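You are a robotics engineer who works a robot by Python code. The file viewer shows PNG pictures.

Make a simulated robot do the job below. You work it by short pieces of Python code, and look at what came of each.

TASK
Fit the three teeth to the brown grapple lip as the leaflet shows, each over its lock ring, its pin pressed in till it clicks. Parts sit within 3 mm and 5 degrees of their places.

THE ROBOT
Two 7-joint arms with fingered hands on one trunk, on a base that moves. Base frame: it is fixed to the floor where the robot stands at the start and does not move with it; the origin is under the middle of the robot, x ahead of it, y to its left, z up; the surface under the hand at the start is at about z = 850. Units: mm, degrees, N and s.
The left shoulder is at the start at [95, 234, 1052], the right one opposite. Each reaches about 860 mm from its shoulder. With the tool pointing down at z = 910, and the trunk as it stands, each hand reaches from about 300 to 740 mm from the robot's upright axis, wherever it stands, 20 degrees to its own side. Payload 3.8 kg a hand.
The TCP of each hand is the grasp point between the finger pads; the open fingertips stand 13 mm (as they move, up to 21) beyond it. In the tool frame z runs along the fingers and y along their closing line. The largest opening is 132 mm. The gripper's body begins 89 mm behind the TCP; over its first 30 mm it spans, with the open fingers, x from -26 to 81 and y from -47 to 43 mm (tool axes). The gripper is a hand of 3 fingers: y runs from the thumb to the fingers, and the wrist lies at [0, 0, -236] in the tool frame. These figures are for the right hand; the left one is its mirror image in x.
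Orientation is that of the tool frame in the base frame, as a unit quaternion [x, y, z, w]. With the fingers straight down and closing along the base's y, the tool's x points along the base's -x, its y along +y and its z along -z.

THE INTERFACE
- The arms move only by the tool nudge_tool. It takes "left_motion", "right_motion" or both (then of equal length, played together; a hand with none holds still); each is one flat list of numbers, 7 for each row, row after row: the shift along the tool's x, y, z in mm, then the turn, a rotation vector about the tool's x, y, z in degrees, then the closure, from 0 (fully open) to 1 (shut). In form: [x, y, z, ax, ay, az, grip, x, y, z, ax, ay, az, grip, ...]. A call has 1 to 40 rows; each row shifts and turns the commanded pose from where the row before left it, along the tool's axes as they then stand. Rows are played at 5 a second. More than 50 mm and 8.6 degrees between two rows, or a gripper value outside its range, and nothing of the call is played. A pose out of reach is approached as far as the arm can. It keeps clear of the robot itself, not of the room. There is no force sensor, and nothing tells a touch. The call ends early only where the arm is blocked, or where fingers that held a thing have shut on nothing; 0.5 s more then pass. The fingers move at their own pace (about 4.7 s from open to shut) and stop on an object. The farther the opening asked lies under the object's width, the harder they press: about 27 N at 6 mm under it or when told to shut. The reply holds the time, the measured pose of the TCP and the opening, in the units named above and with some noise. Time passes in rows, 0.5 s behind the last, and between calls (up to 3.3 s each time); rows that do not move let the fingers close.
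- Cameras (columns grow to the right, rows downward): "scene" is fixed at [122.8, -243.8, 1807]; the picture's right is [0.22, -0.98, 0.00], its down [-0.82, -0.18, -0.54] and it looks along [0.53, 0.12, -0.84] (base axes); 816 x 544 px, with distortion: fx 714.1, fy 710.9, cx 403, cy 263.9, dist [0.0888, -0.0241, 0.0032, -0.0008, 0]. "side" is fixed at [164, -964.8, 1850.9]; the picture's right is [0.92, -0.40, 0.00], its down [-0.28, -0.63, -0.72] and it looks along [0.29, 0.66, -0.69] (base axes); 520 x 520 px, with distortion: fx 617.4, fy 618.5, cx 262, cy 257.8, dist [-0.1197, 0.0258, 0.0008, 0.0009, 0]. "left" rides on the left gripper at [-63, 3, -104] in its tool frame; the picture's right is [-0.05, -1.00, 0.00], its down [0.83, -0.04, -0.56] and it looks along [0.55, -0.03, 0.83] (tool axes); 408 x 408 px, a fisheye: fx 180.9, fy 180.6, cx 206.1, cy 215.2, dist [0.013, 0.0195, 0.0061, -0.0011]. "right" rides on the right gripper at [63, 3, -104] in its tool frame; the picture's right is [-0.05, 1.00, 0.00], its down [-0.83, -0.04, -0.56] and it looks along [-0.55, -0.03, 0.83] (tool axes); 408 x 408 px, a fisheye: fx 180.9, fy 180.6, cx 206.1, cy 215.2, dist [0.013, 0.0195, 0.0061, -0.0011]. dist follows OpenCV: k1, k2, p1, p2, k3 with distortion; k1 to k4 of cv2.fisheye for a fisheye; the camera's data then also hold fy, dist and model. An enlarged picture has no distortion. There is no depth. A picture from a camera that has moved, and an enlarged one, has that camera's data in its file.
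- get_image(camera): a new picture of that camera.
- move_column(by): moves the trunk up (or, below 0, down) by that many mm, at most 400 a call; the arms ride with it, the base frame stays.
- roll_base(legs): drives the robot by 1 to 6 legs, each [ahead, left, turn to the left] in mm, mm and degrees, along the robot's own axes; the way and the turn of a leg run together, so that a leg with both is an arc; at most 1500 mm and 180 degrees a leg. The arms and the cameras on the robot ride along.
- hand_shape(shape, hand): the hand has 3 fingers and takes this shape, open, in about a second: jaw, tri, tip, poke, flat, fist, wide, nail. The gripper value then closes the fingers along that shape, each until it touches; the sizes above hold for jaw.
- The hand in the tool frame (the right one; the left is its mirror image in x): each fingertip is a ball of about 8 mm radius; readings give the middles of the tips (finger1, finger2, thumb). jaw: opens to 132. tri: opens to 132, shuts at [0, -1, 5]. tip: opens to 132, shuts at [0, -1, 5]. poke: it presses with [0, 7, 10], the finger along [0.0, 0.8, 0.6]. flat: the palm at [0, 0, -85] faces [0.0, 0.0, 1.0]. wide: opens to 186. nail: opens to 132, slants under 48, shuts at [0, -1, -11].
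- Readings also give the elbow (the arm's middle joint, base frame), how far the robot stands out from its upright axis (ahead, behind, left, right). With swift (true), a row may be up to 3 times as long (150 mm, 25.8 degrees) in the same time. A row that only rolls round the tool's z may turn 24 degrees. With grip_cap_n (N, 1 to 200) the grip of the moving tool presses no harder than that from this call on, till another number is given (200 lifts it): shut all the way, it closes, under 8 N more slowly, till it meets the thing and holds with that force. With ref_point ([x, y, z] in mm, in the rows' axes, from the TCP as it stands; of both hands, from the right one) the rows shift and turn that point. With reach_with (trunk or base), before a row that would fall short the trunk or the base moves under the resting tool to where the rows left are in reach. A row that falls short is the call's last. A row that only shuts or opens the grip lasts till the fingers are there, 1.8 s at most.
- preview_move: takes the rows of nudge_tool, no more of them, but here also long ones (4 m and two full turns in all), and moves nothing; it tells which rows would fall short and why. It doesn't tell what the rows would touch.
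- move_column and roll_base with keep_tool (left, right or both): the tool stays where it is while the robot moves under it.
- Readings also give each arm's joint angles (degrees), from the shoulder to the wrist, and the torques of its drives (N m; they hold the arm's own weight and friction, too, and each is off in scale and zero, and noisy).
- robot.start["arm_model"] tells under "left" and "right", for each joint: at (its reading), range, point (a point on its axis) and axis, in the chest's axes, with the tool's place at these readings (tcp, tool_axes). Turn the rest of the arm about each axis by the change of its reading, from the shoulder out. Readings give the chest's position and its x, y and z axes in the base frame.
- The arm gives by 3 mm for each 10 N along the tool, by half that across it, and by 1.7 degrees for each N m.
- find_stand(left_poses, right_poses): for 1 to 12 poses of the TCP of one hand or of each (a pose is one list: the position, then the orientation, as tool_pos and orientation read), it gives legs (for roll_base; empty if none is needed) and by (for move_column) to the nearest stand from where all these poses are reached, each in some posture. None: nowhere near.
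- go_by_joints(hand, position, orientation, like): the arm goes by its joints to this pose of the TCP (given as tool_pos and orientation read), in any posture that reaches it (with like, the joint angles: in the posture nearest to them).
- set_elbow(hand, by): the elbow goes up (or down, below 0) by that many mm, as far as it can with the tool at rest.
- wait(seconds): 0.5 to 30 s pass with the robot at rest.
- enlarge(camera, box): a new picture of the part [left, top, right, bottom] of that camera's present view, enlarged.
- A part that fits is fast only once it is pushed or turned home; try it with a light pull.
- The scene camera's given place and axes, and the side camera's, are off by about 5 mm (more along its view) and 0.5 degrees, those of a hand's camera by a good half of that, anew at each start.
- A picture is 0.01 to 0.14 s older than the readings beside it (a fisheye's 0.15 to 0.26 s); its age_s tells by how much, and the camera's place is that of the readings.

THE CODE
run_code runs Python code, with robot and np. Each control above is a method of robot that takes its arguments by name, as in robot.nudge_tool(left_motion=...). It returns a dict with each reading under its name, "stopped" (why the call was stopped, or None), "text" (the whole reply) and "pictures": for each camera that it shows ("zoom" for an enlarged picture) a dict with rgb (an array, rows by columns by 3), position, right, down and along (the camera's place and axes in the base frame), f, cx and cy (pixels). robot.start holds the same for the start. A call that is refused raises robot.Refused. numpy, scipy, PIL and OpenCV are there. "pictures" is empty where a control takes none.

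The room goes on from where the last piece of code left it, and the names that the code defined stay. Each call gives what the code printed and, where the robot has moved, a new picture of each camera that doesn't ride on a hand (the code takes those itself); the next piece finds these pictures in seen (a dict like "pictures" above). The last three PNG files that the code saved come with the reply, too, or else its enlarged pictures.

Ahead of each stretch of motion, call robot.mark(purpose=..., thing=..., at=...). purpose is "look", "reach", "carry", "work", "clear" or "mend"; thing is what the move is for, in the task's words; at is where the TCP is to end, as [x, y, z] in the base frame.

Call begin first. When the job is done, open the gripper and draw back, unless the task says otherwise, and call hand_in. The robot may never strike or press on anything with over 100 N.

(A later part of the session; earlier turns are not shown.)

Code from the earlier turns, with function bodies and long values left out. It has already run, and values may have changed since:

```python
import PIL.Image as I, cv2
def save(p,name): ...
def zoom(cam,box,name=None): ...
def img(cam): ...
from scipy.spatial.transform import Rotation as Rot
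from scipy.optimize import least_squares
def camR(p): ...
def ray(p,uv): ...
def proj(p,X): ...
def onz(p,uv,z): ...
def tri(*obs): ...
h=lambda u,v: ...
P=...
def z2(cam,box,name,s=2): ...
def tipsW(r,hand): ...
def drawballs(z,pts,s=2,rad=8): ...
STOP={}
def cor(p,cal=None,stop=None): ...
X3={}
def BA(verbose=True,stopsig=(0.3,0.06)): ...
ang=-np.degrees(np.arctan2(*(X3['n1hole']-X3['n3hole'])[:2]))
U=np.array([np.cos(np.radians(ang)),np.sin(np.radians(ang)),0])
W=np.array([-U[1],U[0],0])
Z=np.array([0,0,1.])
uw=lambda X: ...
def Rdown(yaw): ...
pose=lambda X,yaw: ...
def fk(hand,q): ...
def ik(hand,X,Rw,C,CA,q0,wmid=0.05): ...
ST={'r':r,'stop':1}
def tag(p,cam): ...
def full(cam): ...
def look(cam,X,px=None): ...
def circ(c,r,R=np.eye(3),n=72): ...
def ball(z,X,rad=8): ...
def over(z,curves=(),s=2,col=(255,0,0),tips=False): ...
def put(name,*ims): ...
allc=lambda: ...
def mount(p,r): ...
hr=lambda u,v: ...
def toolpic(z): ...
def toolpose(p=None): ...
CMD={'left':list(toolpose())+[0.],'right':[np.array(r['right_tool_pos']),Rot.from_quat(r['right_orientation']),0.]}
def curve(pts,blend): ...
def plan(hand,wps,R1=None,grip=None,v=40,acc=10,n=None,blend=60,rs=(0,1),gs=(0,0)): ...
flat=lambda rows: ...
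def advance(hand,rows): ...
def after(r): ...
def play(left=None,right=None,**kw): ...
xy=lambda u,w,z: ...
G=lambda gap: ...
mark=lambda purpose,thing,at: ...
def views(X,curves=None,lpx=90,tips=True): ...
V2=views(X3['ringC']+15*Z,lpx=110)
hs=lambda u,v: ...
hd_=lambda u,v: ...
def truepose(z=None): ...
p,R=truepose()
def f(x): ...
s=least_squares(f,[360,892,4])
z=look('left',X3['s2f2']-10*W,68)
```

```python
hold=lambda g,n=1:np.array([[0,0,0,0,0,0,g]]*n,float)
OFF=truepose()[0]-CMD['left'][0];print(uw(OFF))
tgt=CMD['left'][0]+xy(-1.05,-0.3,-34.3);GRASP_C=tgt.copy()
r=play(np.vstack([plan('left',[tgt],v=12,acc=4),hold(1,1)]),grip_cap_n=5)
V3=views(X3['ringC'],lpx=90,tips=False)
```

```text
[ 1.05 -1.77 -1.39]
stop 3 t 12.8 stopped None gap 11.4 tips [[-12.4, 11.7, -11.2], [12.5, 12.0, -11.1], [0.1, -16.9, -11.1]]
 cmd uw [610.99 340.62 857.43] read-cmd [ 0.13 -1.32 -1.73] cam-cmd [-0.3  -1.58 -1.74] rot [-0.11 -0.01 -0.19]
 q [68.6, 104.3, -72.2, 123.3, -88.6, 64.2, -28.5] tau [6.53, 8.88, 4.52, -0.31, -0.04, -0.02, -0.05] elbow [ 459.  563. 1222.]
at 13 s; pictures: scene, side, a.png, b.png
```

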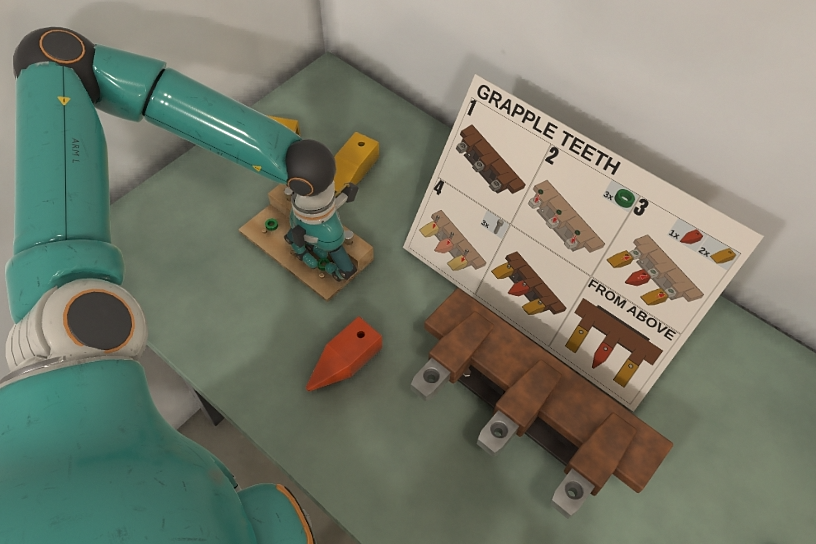

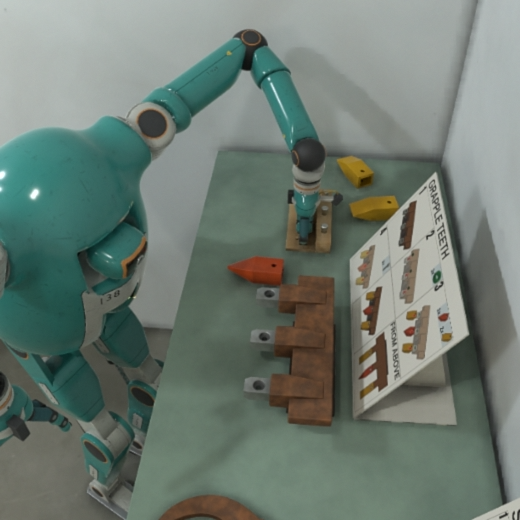

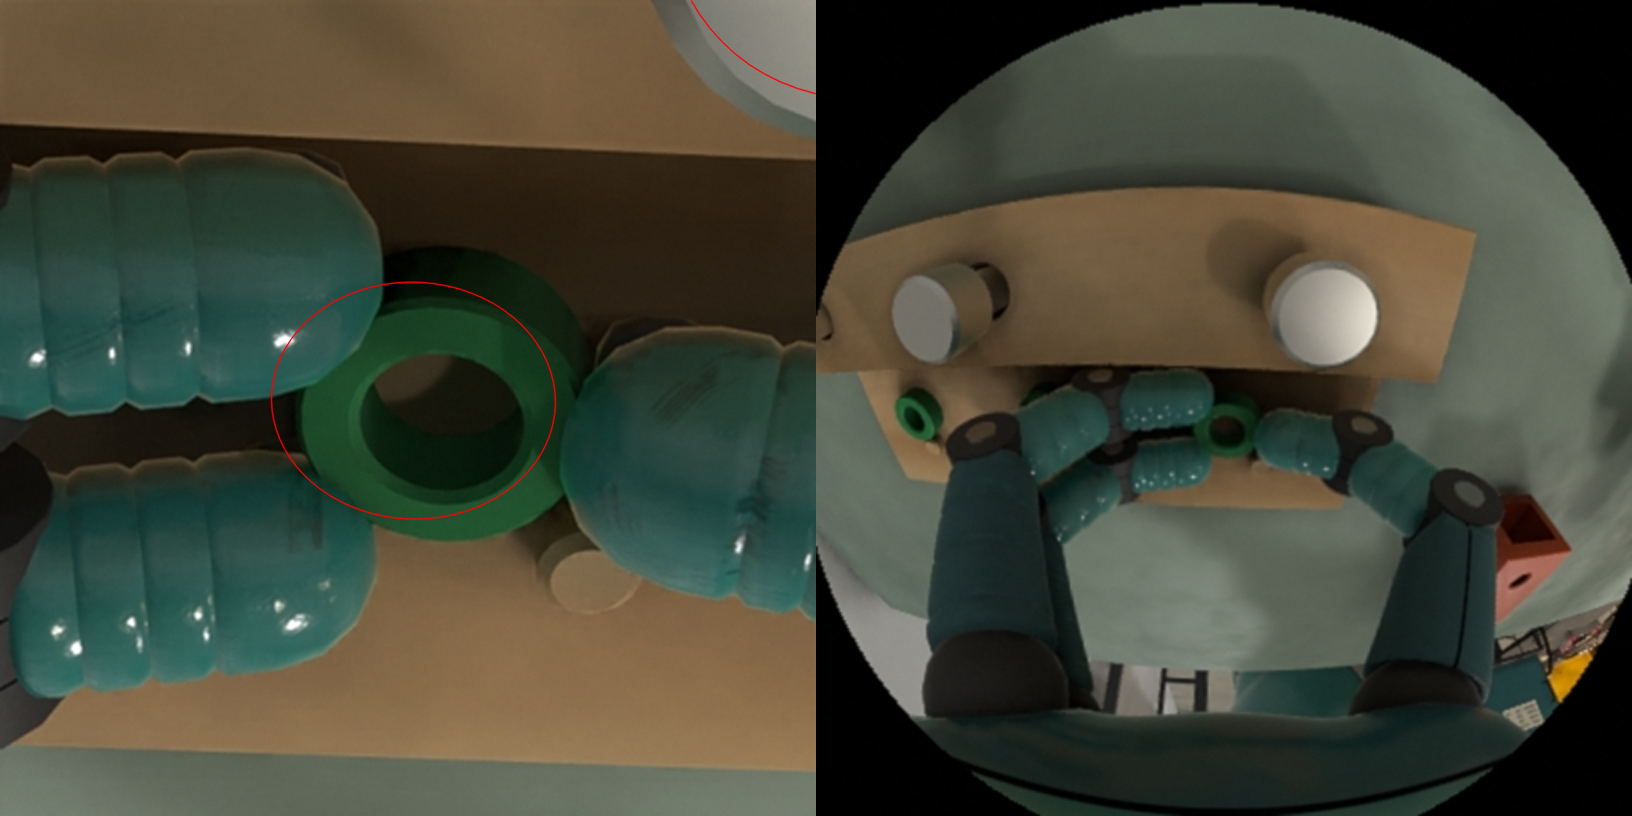

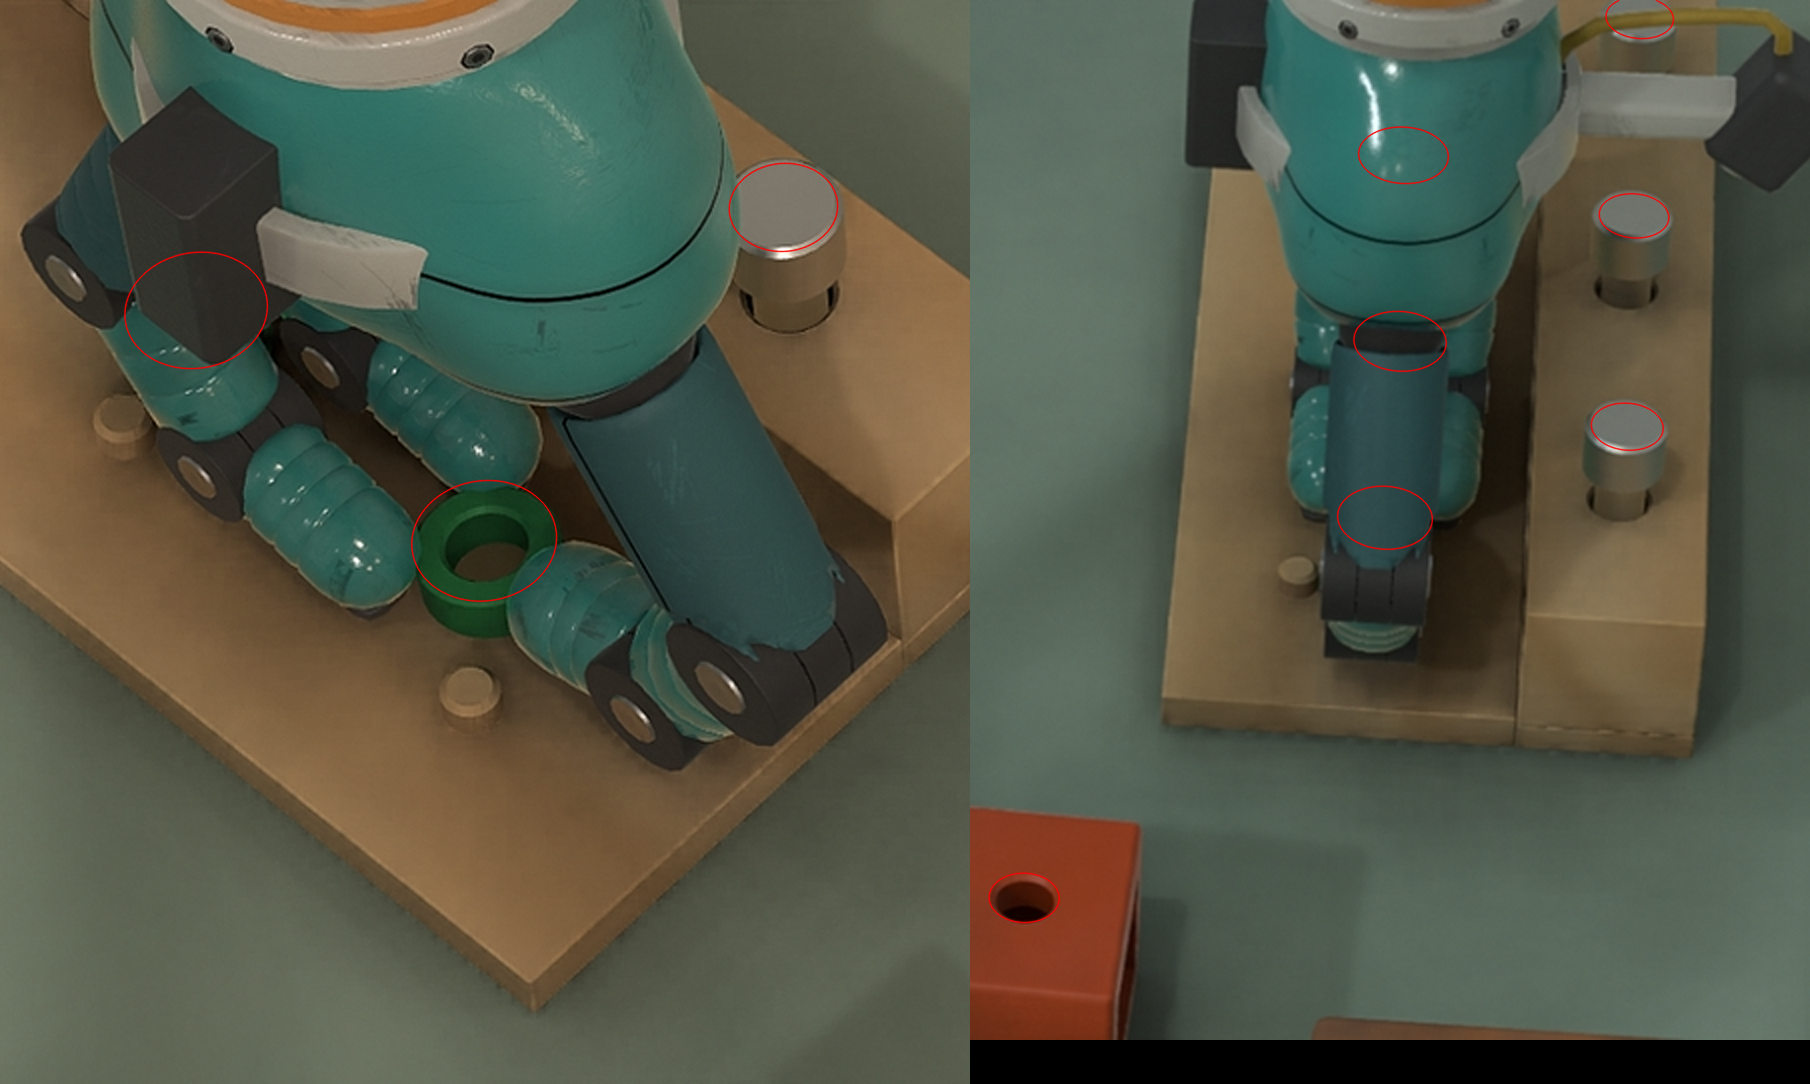

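```python
mark("carry","first lock ring",X3['n1hole']-2*Z)
r=play(plan('left',[CMD['left'][0]+30*Z],v=8,acc=5))
V4=views(truepose()[0]+10*Z,lpx=90,tips=False)
```

```text
stop 4 t 14.3 stopped None gap 10.4 tips [[-12.4, 11.7, -11.2], [12.5, 12.0, -11.1], [0.1, -16.9, -11.1]]
 cmd uw [610.99 340.62 887.43] read-cmd [-0.18 -1.38 -0.13] cam-cmd [-1.04 -1.75 -0.54] rot [-0.21  0.08 -0.2 ]
 q [70.8, 107.0, -69.6, 124.3, -84.6, 67.7, -29.9] tau [6.84, 9.26, 4.9, -0.57, 0.05, -0.02, -0.09] elbow [ 446.  565. 1232.]
at 14 s; pictures: scene, side, a.png, b.png
```

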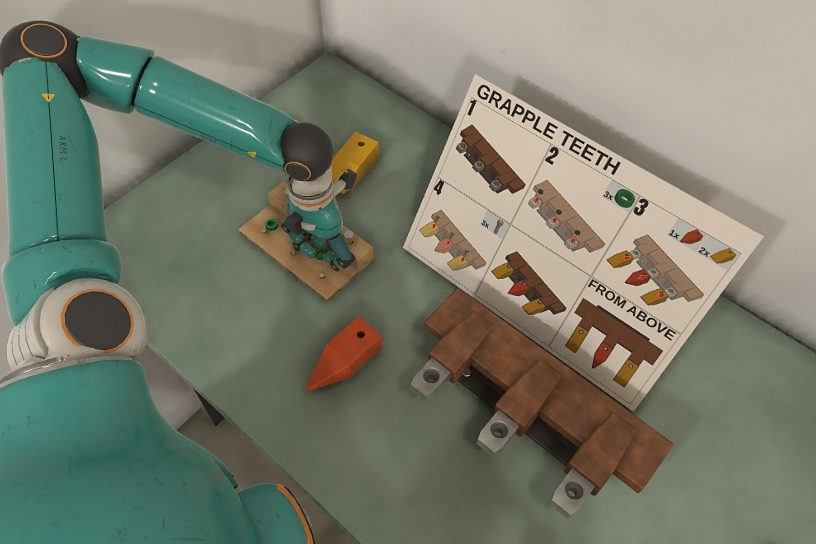

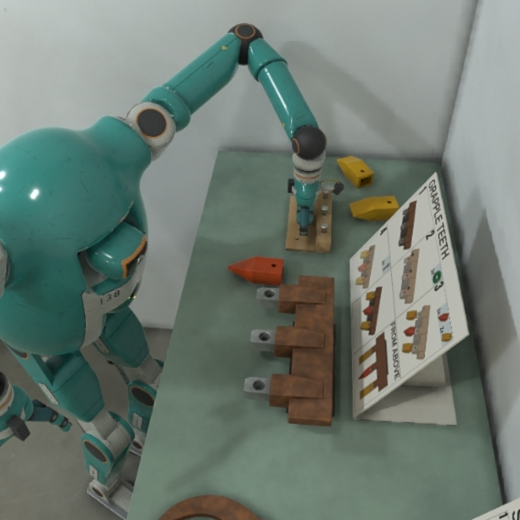

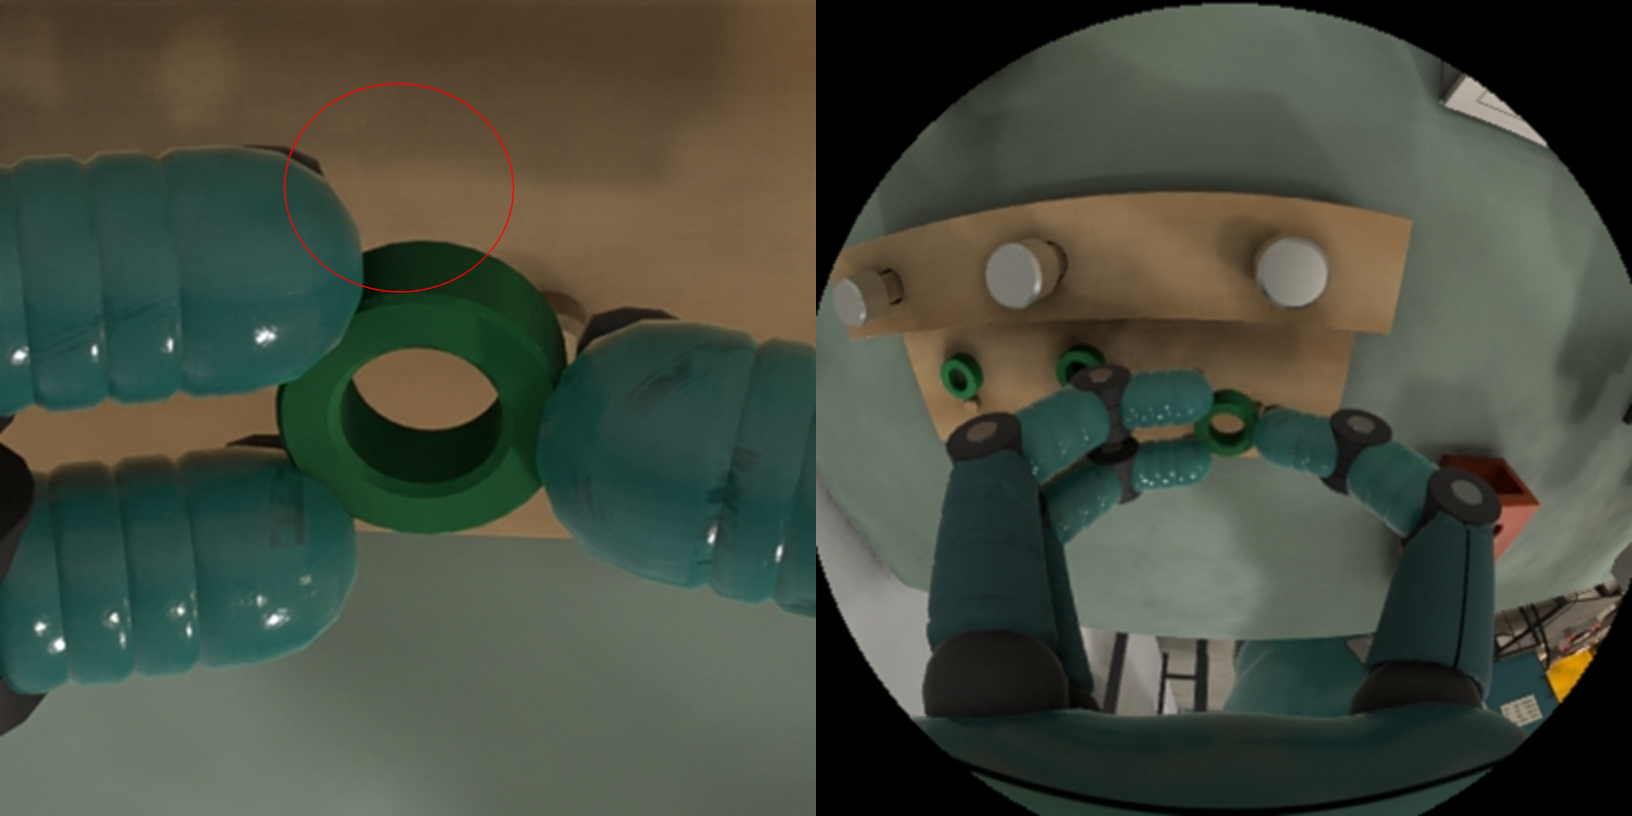

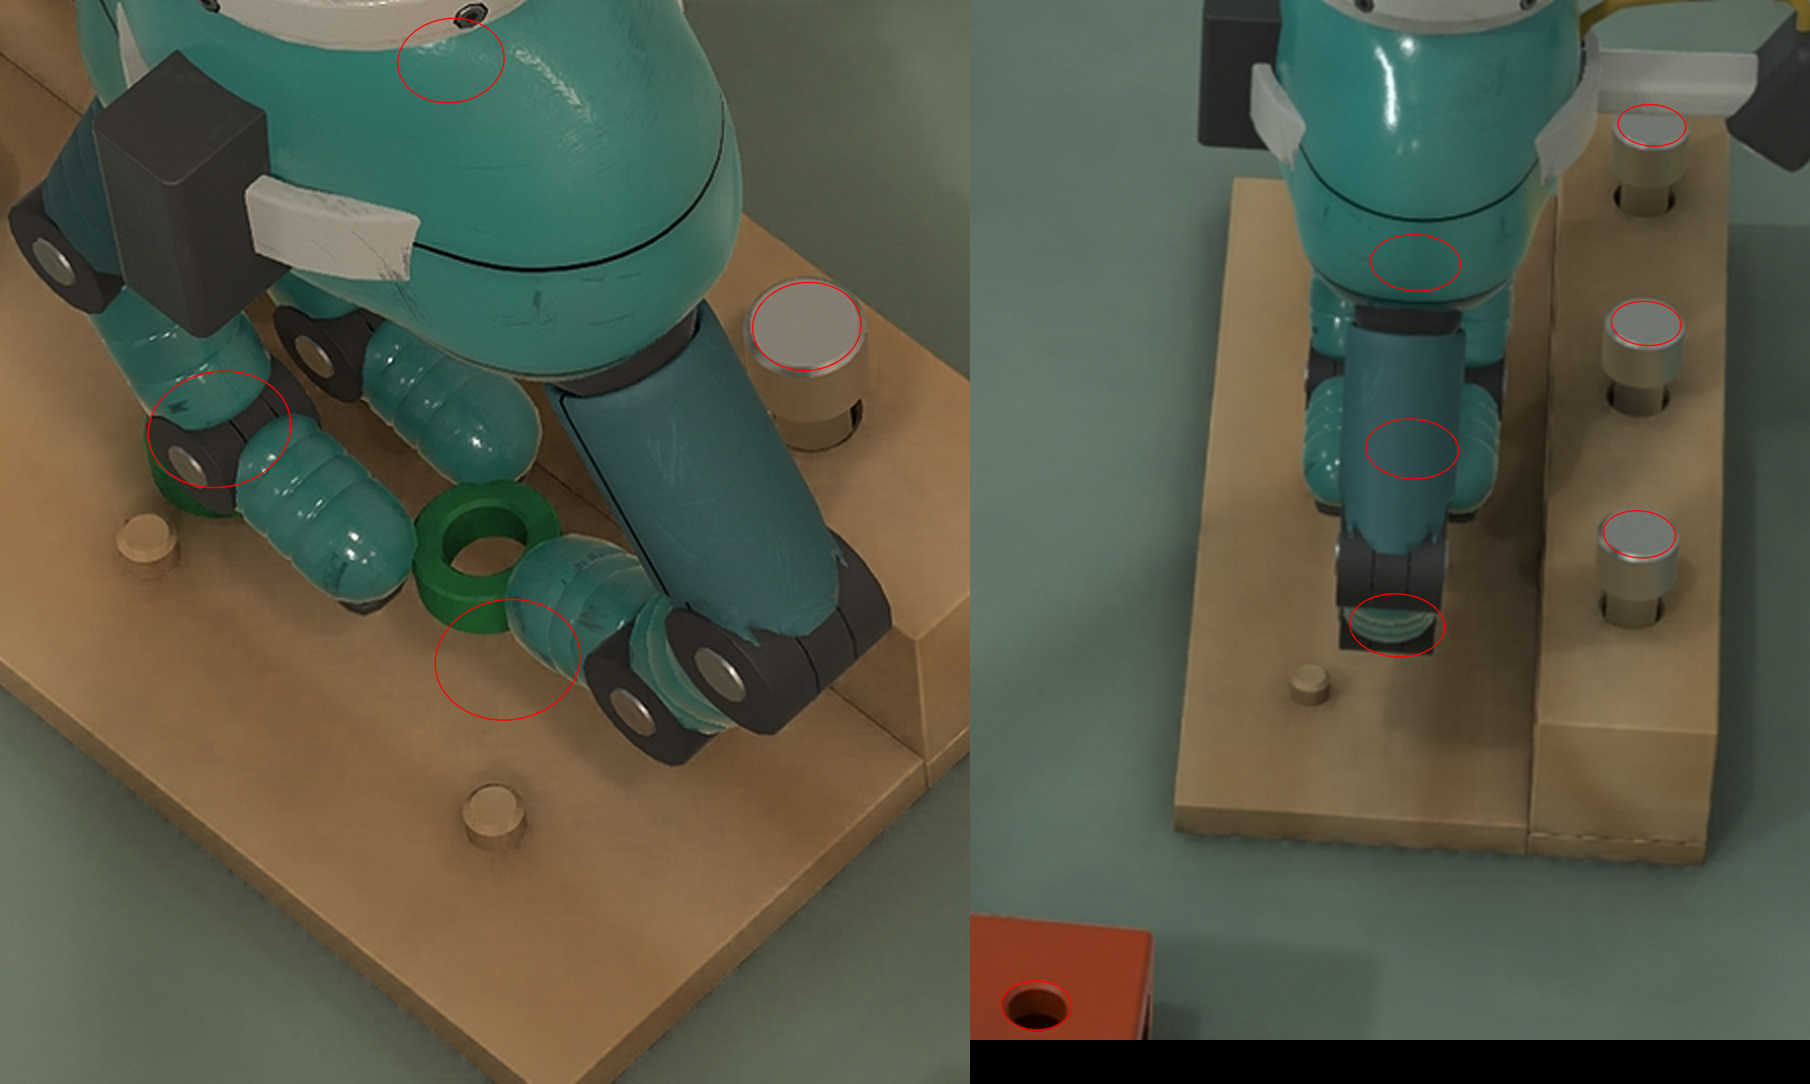

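```python
RT=onz(cor(toolpic(V4['l'])),h(421,412),-10.9);print('ring top in tool',RT)
OFF=xy(0.3,-1.7,-1.0)
RP=Rdown(ang+18)
tgt=X3['n1hole']+(8+13)*Z-RP.apply(RT)-OFF
p0=CMD['left'][0]
rows=plan('left',[xy(590,290,975),tgt+xy(0,35,28),tgt],RP,v=36,acc=7)
print(len(rows),robot.preview_move(left_motion=flat(rows))['text'])
r=play(rows)
def nose(k):
    c=X3[k+'hole'];cs=[circ(c,11.4),circ(c-1*Z,10.5)]
    cs.append(np.array([c+xy(*q) for q in[(19.7,16,0),(-15.9,16,0),(-25.9,13,-3),(-25.9,-13,-3),(-15.9,-16,0),(19.7,-16,0),(19.7,16,0)]]))
    return cs
V5=views(X3['n1hole']+8*Z,nose('n1'),lpx=100,tips=False)
```

```text
ring top in tool [ -0.51  -0.53 -10.9 ]
14 every row is in reach
left fingertips at the last pose, as now bent (base frame): [[529.0, -194.0, 960.0], [505.0, -189.0, 960.0], [511.0, -220.0, 961.0]]
stop 5 t 17.4 stopped None gap 10.4 tips [[-12.4, 11.7, -11.2], [12.5, 12.0, -11.1], [0.1, -16.9, -11.1]]
 cmd uw [549.21  73.95 949.74] read-cmd [ 0.08 -0.98 -2.64] cam-cmd [ 0.6  -0.54 -2.63] rot [-0.03 -0.1   0.08]
 q [94.8, 61.9, -67.2, 120.1, -86.0, 90.7, 31.4] tau [13.32, 5.28, 5.32, -0.1, -0.1, -0.18, 0.0] elbow [ 589.  371. 1179.]
at 17 s; pictures: scene, side, a.png, b.png
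```

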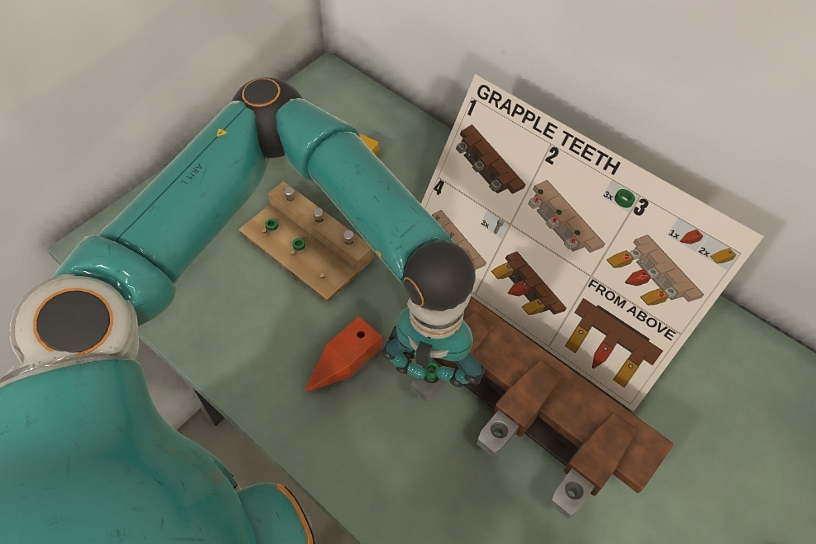

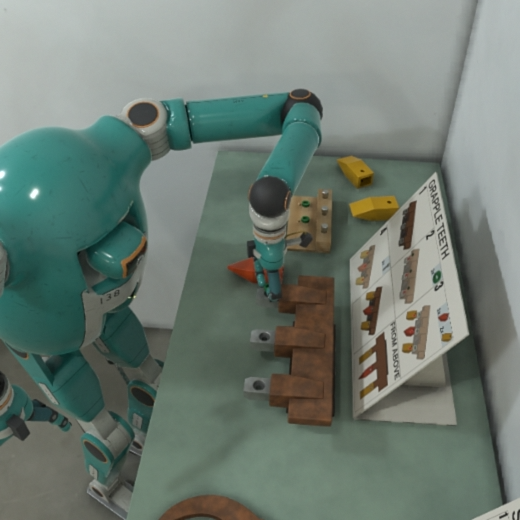

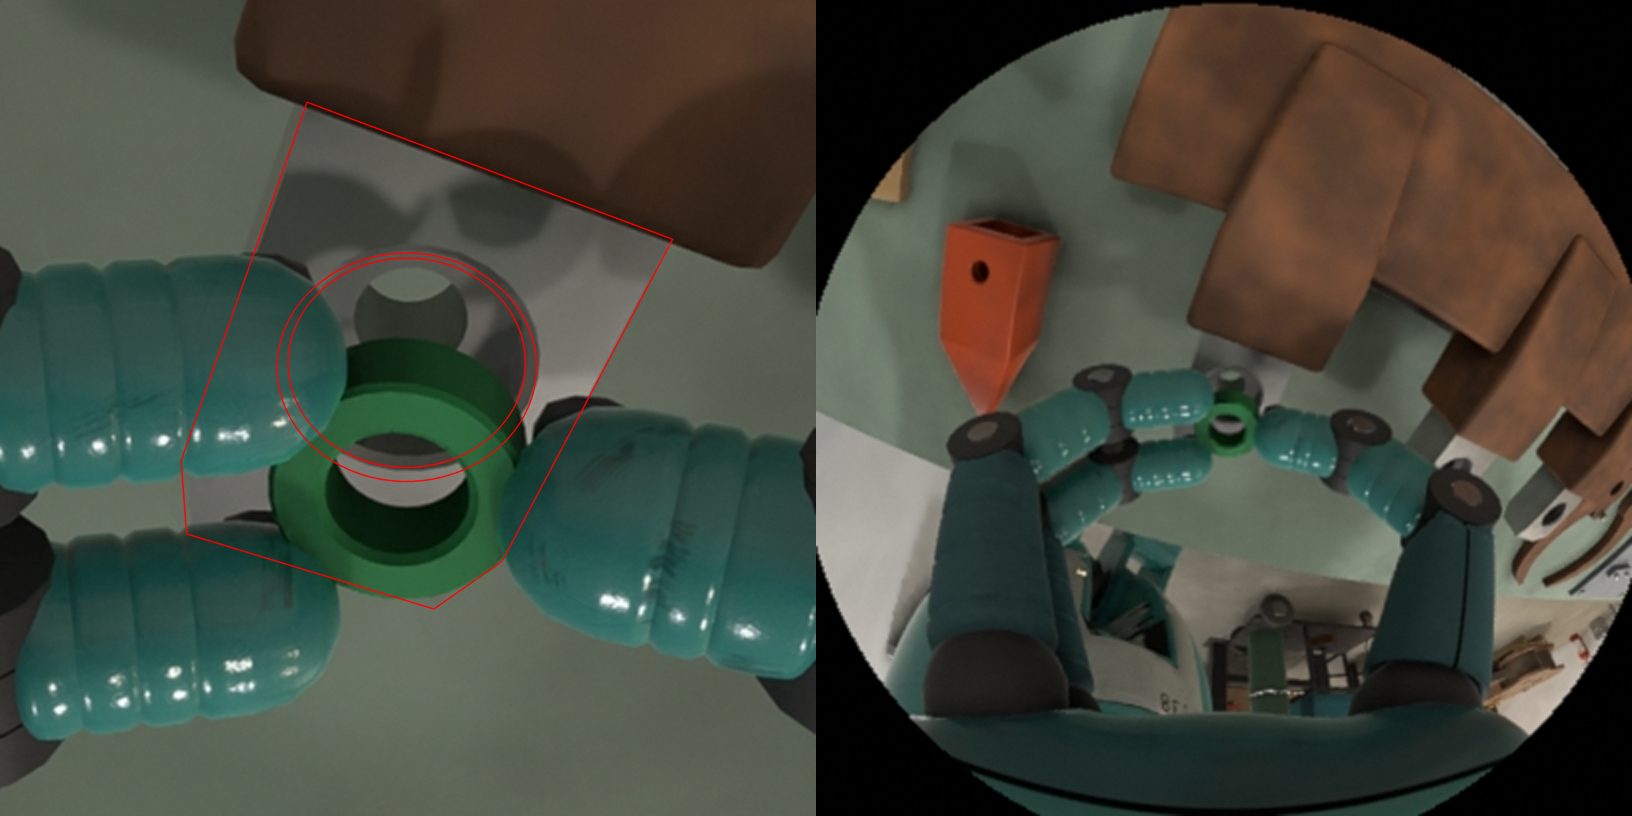

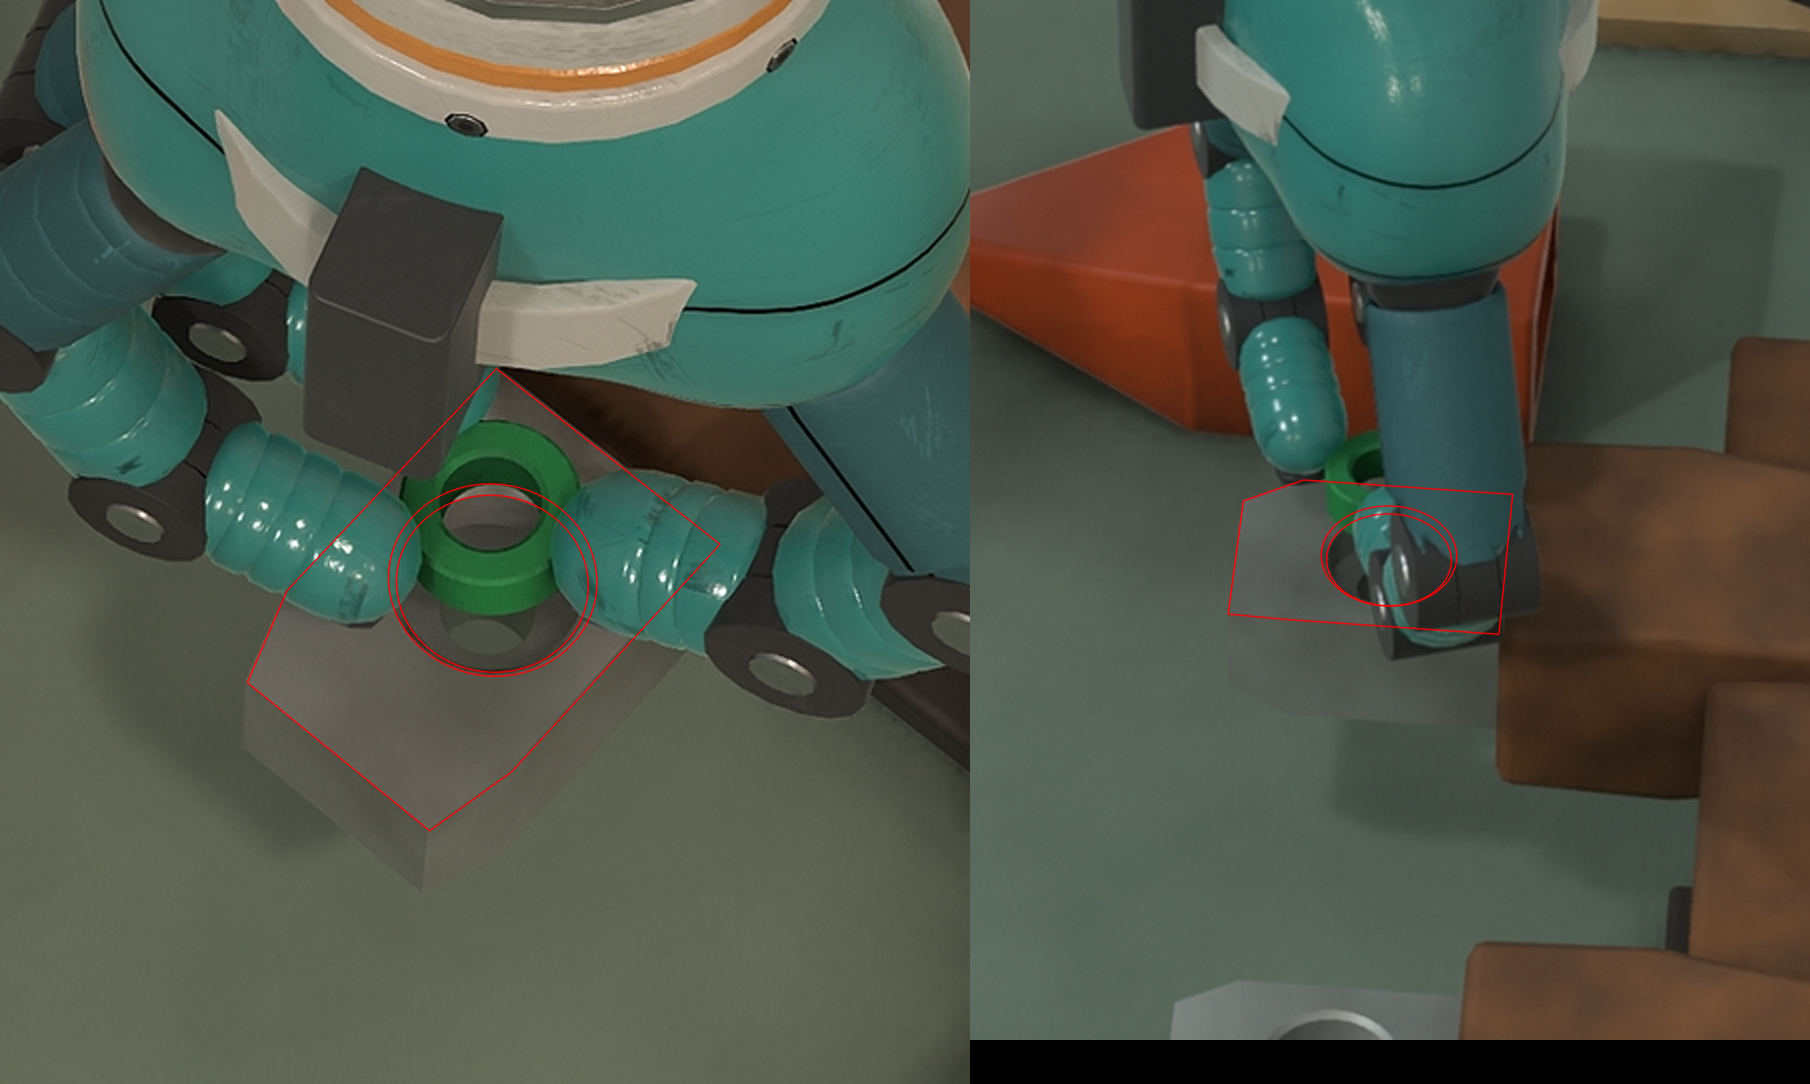

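```python
from scipy.ndimage import map_coordinates, gaussian_filter
def dens(C,step=0.7):
    s=np.r_[0,np.cumsum(np.linalg.norm(np.diff(C,axis=0),axis=1))];t=np.linspace(0,s[-1],max(3,int(s[-1]/step)));return np.c_[[np.interp(t,s,C[:,j]) for j in range(3)]].T
def grads(z,sg=0.9):
    im=np.sqrt(z['rgb'].astype(float)+4)*16
    gx=gaussian_filter(im,(sg,sg,0),order=(0,1,0));gy=gaussian_filter(im,(sg,sg,0),order=(1,0,0))
    c=gaussian_filter(z['rgb'].astype(float),(1,1,0));teal=(c[...,2]>1.25*c[...,0]+2)&(c[...,2]>0.75*c[...,1])
    m=1-cv2.dilate(teal.astype(np.uint8),np.ones((5,5),np.uint8))
    return (gx*gx).sum(2)*m,(gx*gy).sum(2)*m,(gy*gy).sum(2)*m
def escore(Gs,uv,nr,cap=5):
    co=[uv[...,1],uv[...,0]];a,b,c=[map_coordinates(g,co,order=1) for g in Gs]
    e=np.sqrt(np.maximum(0,a*nr[...,0]**2+2*b*nr[...,0]*nr[...,1]+c*nr[...,1]**2));t=np.sqrt(np.maximum(1e-9,a+c))
    return np.log1p(e*(e/t)**4/cap).mean(-1)
def pn(c,curves):
    uv=[];nr=[]
    for C in curves:
        q=proj(c,C);t=np.gradient(q,axis=0);t/=np.linalg.norm(t,axis=1)[:,None]+1e-9;uv.append(q);nr.append(np.c_[-t[:,1],t[:,0]])
    return np.vstack(uv),np.vstack(nr)
def fit2d(z,curves,X,rng=14):
    Gs=grads(z);c=cor(z);uv,nr=pn(c,[dens(C) for C in curves]);best=np.zeros(2)
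    for rg,st in((rng,1),(1,0.2)):
        g=np.arange(-rg,rg+1e-6,st);S=np.stack(np.meshgrid(g,g),-1).reshape(-1,2)+best
        sc=escore(Gs,uv[None]+S[:,None],nr[None]);best=S[sc.argmax()]
    return proj(c,X)[0]+best
def ringm(c): return [circ(c-0.7*Z,9.8),circ(c-0.7*Z,5.5),circ(c-7.3*Z,5.5),circ(c-7.3*Z,9.8)]
def solve(known,held,Xt,sigt=(1,1,0.5)):
    key=('left',ST['stop'])
    def f(x):
        STOP[key]=x[:6];o=[x[:3]/0.8,x[3:6]/0.08]
        for z,uv,X in known+[(z,uv,x[6:]) for z,uv in held]:
            a,d=ray(cor(z),uv);v=X-a;o.append((v-d*(v@d))/(0.12 if z['cam']=='left' else 0.2))
        if Xt is not None: p,R=truepose();o.append((R.inv().apply(x[6:]-p)-Xt)/sigt)
        else: o.append(x[6:])
        return np.concatenate(o)
    STOP[key]=np.zeros(6);p,R=truepose();s=least_squares(f,np.r_[np.zeros(6),p+R.apply(Xt) if Xt is not None else np.zeros(3)]);f(s.x);p,R=truepose()
    print('stop corr',s.x[:6],'chi',round(2*s.cost,1),'true-cmd',uw(p-CMD['left'][0]),'held in tool',R.inv().apply(s.x[6:]-p) if Xt is not None else '')
    return s.x[6:]
def ringcheck(v,k):
    p,R=truepose();Xr=p+R.apply(RT);c=X3[k+'hole']
    kn=[(v['l'],fit2d(v['l'],nose(k)[:2]+[nose(k)[2][:6]],c),c)]
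    ds=fit2d(v['s'],nose(k),c,3)-proj(cor(v['s']),c)[0];print('scene bias px',ds)
    X=solve(kn,[(v['l'],fit2d(v['l'],ringm(Xr),Xr)),(v['s'],fit2d(v['s'],ringm(Xr),Xr)-ds)],RT)
    print('ring top - recess',uw(X-c));cs=nose(k)+ringm(X)[:2]
    put('a.png',over(v['l'],cs),over(v['s'],cs)[130:950,400:1230]);return uw(X-c)
e=ringcheck(V5,'n1')
```

```text
scene bias px [-0.8 -1. ]
stop corr [-0.24  0.76 -0.24  0.02  0.01  0.01] chi 4.6 true-cmd [ 0.01 -0.48 -2.  ] held in tool [  0.27  -1.13 -11.22]
ring top - recess [-0.86  0.42 20.33]
at 17 s; pictures: a.png
```

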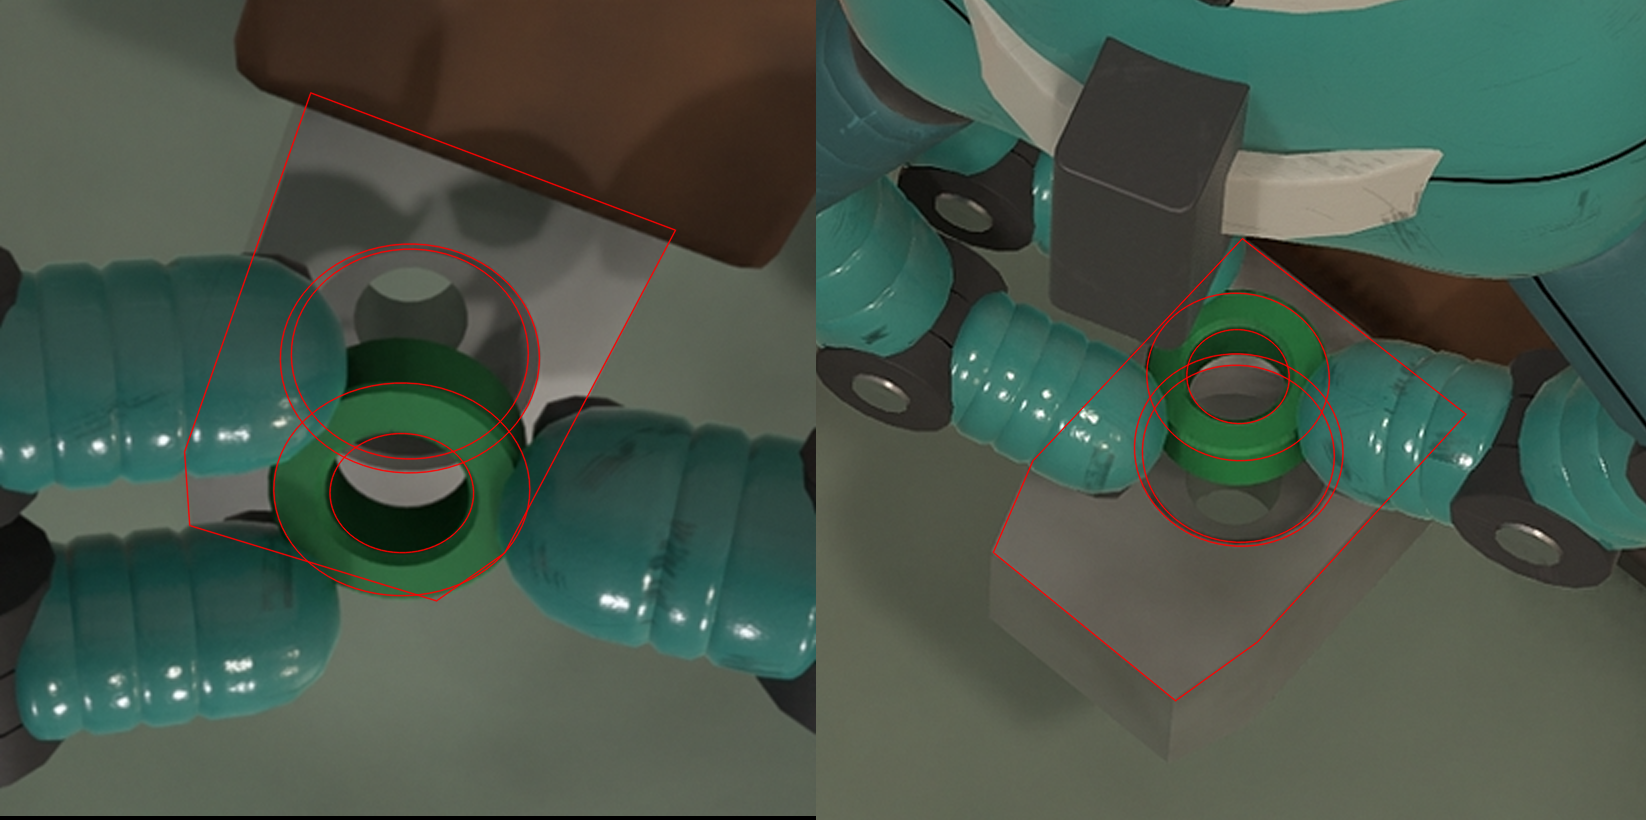

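```python
def ringm(c): return [circ(c-0.7*Z,10),circ(c-0.7*Z,5.45),circ(c-7.3*Z,5.45),circ(c-7.3*Z,10),circ(c,6.2),circ(c,9.3)]
e=ringcheck(V5,'n1')
r=play(plan('left',[CMD['left'][0]+xy(-e[0],-e[1],8.4-e[2])],v=4,acc=2))
V6=views(X3['n1hole']+4*Z,nose('n1'),lpx=100,tips=False)
e=ringcheck(V6,'n1')
```

```text
scene bias px [-0.8 -1. ]
stop corr [-0.24  0.77 -0.4   0.02  0.01  0.01] chi 4.7 true-cmd [ 0.08 -0.45 -1.86] held in tool [  0.29  -1.01 -11.3 ]
ring top - recess [-0.84  0.56 20.55]
stop 6 t 18.7 stopped None gap 10.4 tips [[-12.4, 11.7, -11.2], [12.5, 12.0, -11.1], [0.1, -16.9, -11.1]]
 cmd uw [550.05  73.39 937.6 ] read-cmd [ 0.36 -1.4  -0.4 ] cam-cmd [-0.4   0.6  -0.39] rot [-0.15 -0.05 -0.04]
 q [93.8, 61.7, -67.7, 120.0, -87.3, 89.9, 31.3] tau [12.94, 5.68, 5.19, 0.12, -0.11, -0.15, -0.01] elbow [ 586.  370. 1174.]
scene bias px [-0.6 -1.2]
stop corr [ 1.5   0.41 -0.76  0.01 -0.04 -0.01] chi 14.9 true-cmd [ 0.23 -0.86  0.47] held in tool [  0.22  -0.73 -11.4 ]
ring top - recess [ 0.13 -0.09 10.83]
at 19 s; pictures: scene, side, b.png, a.png
```

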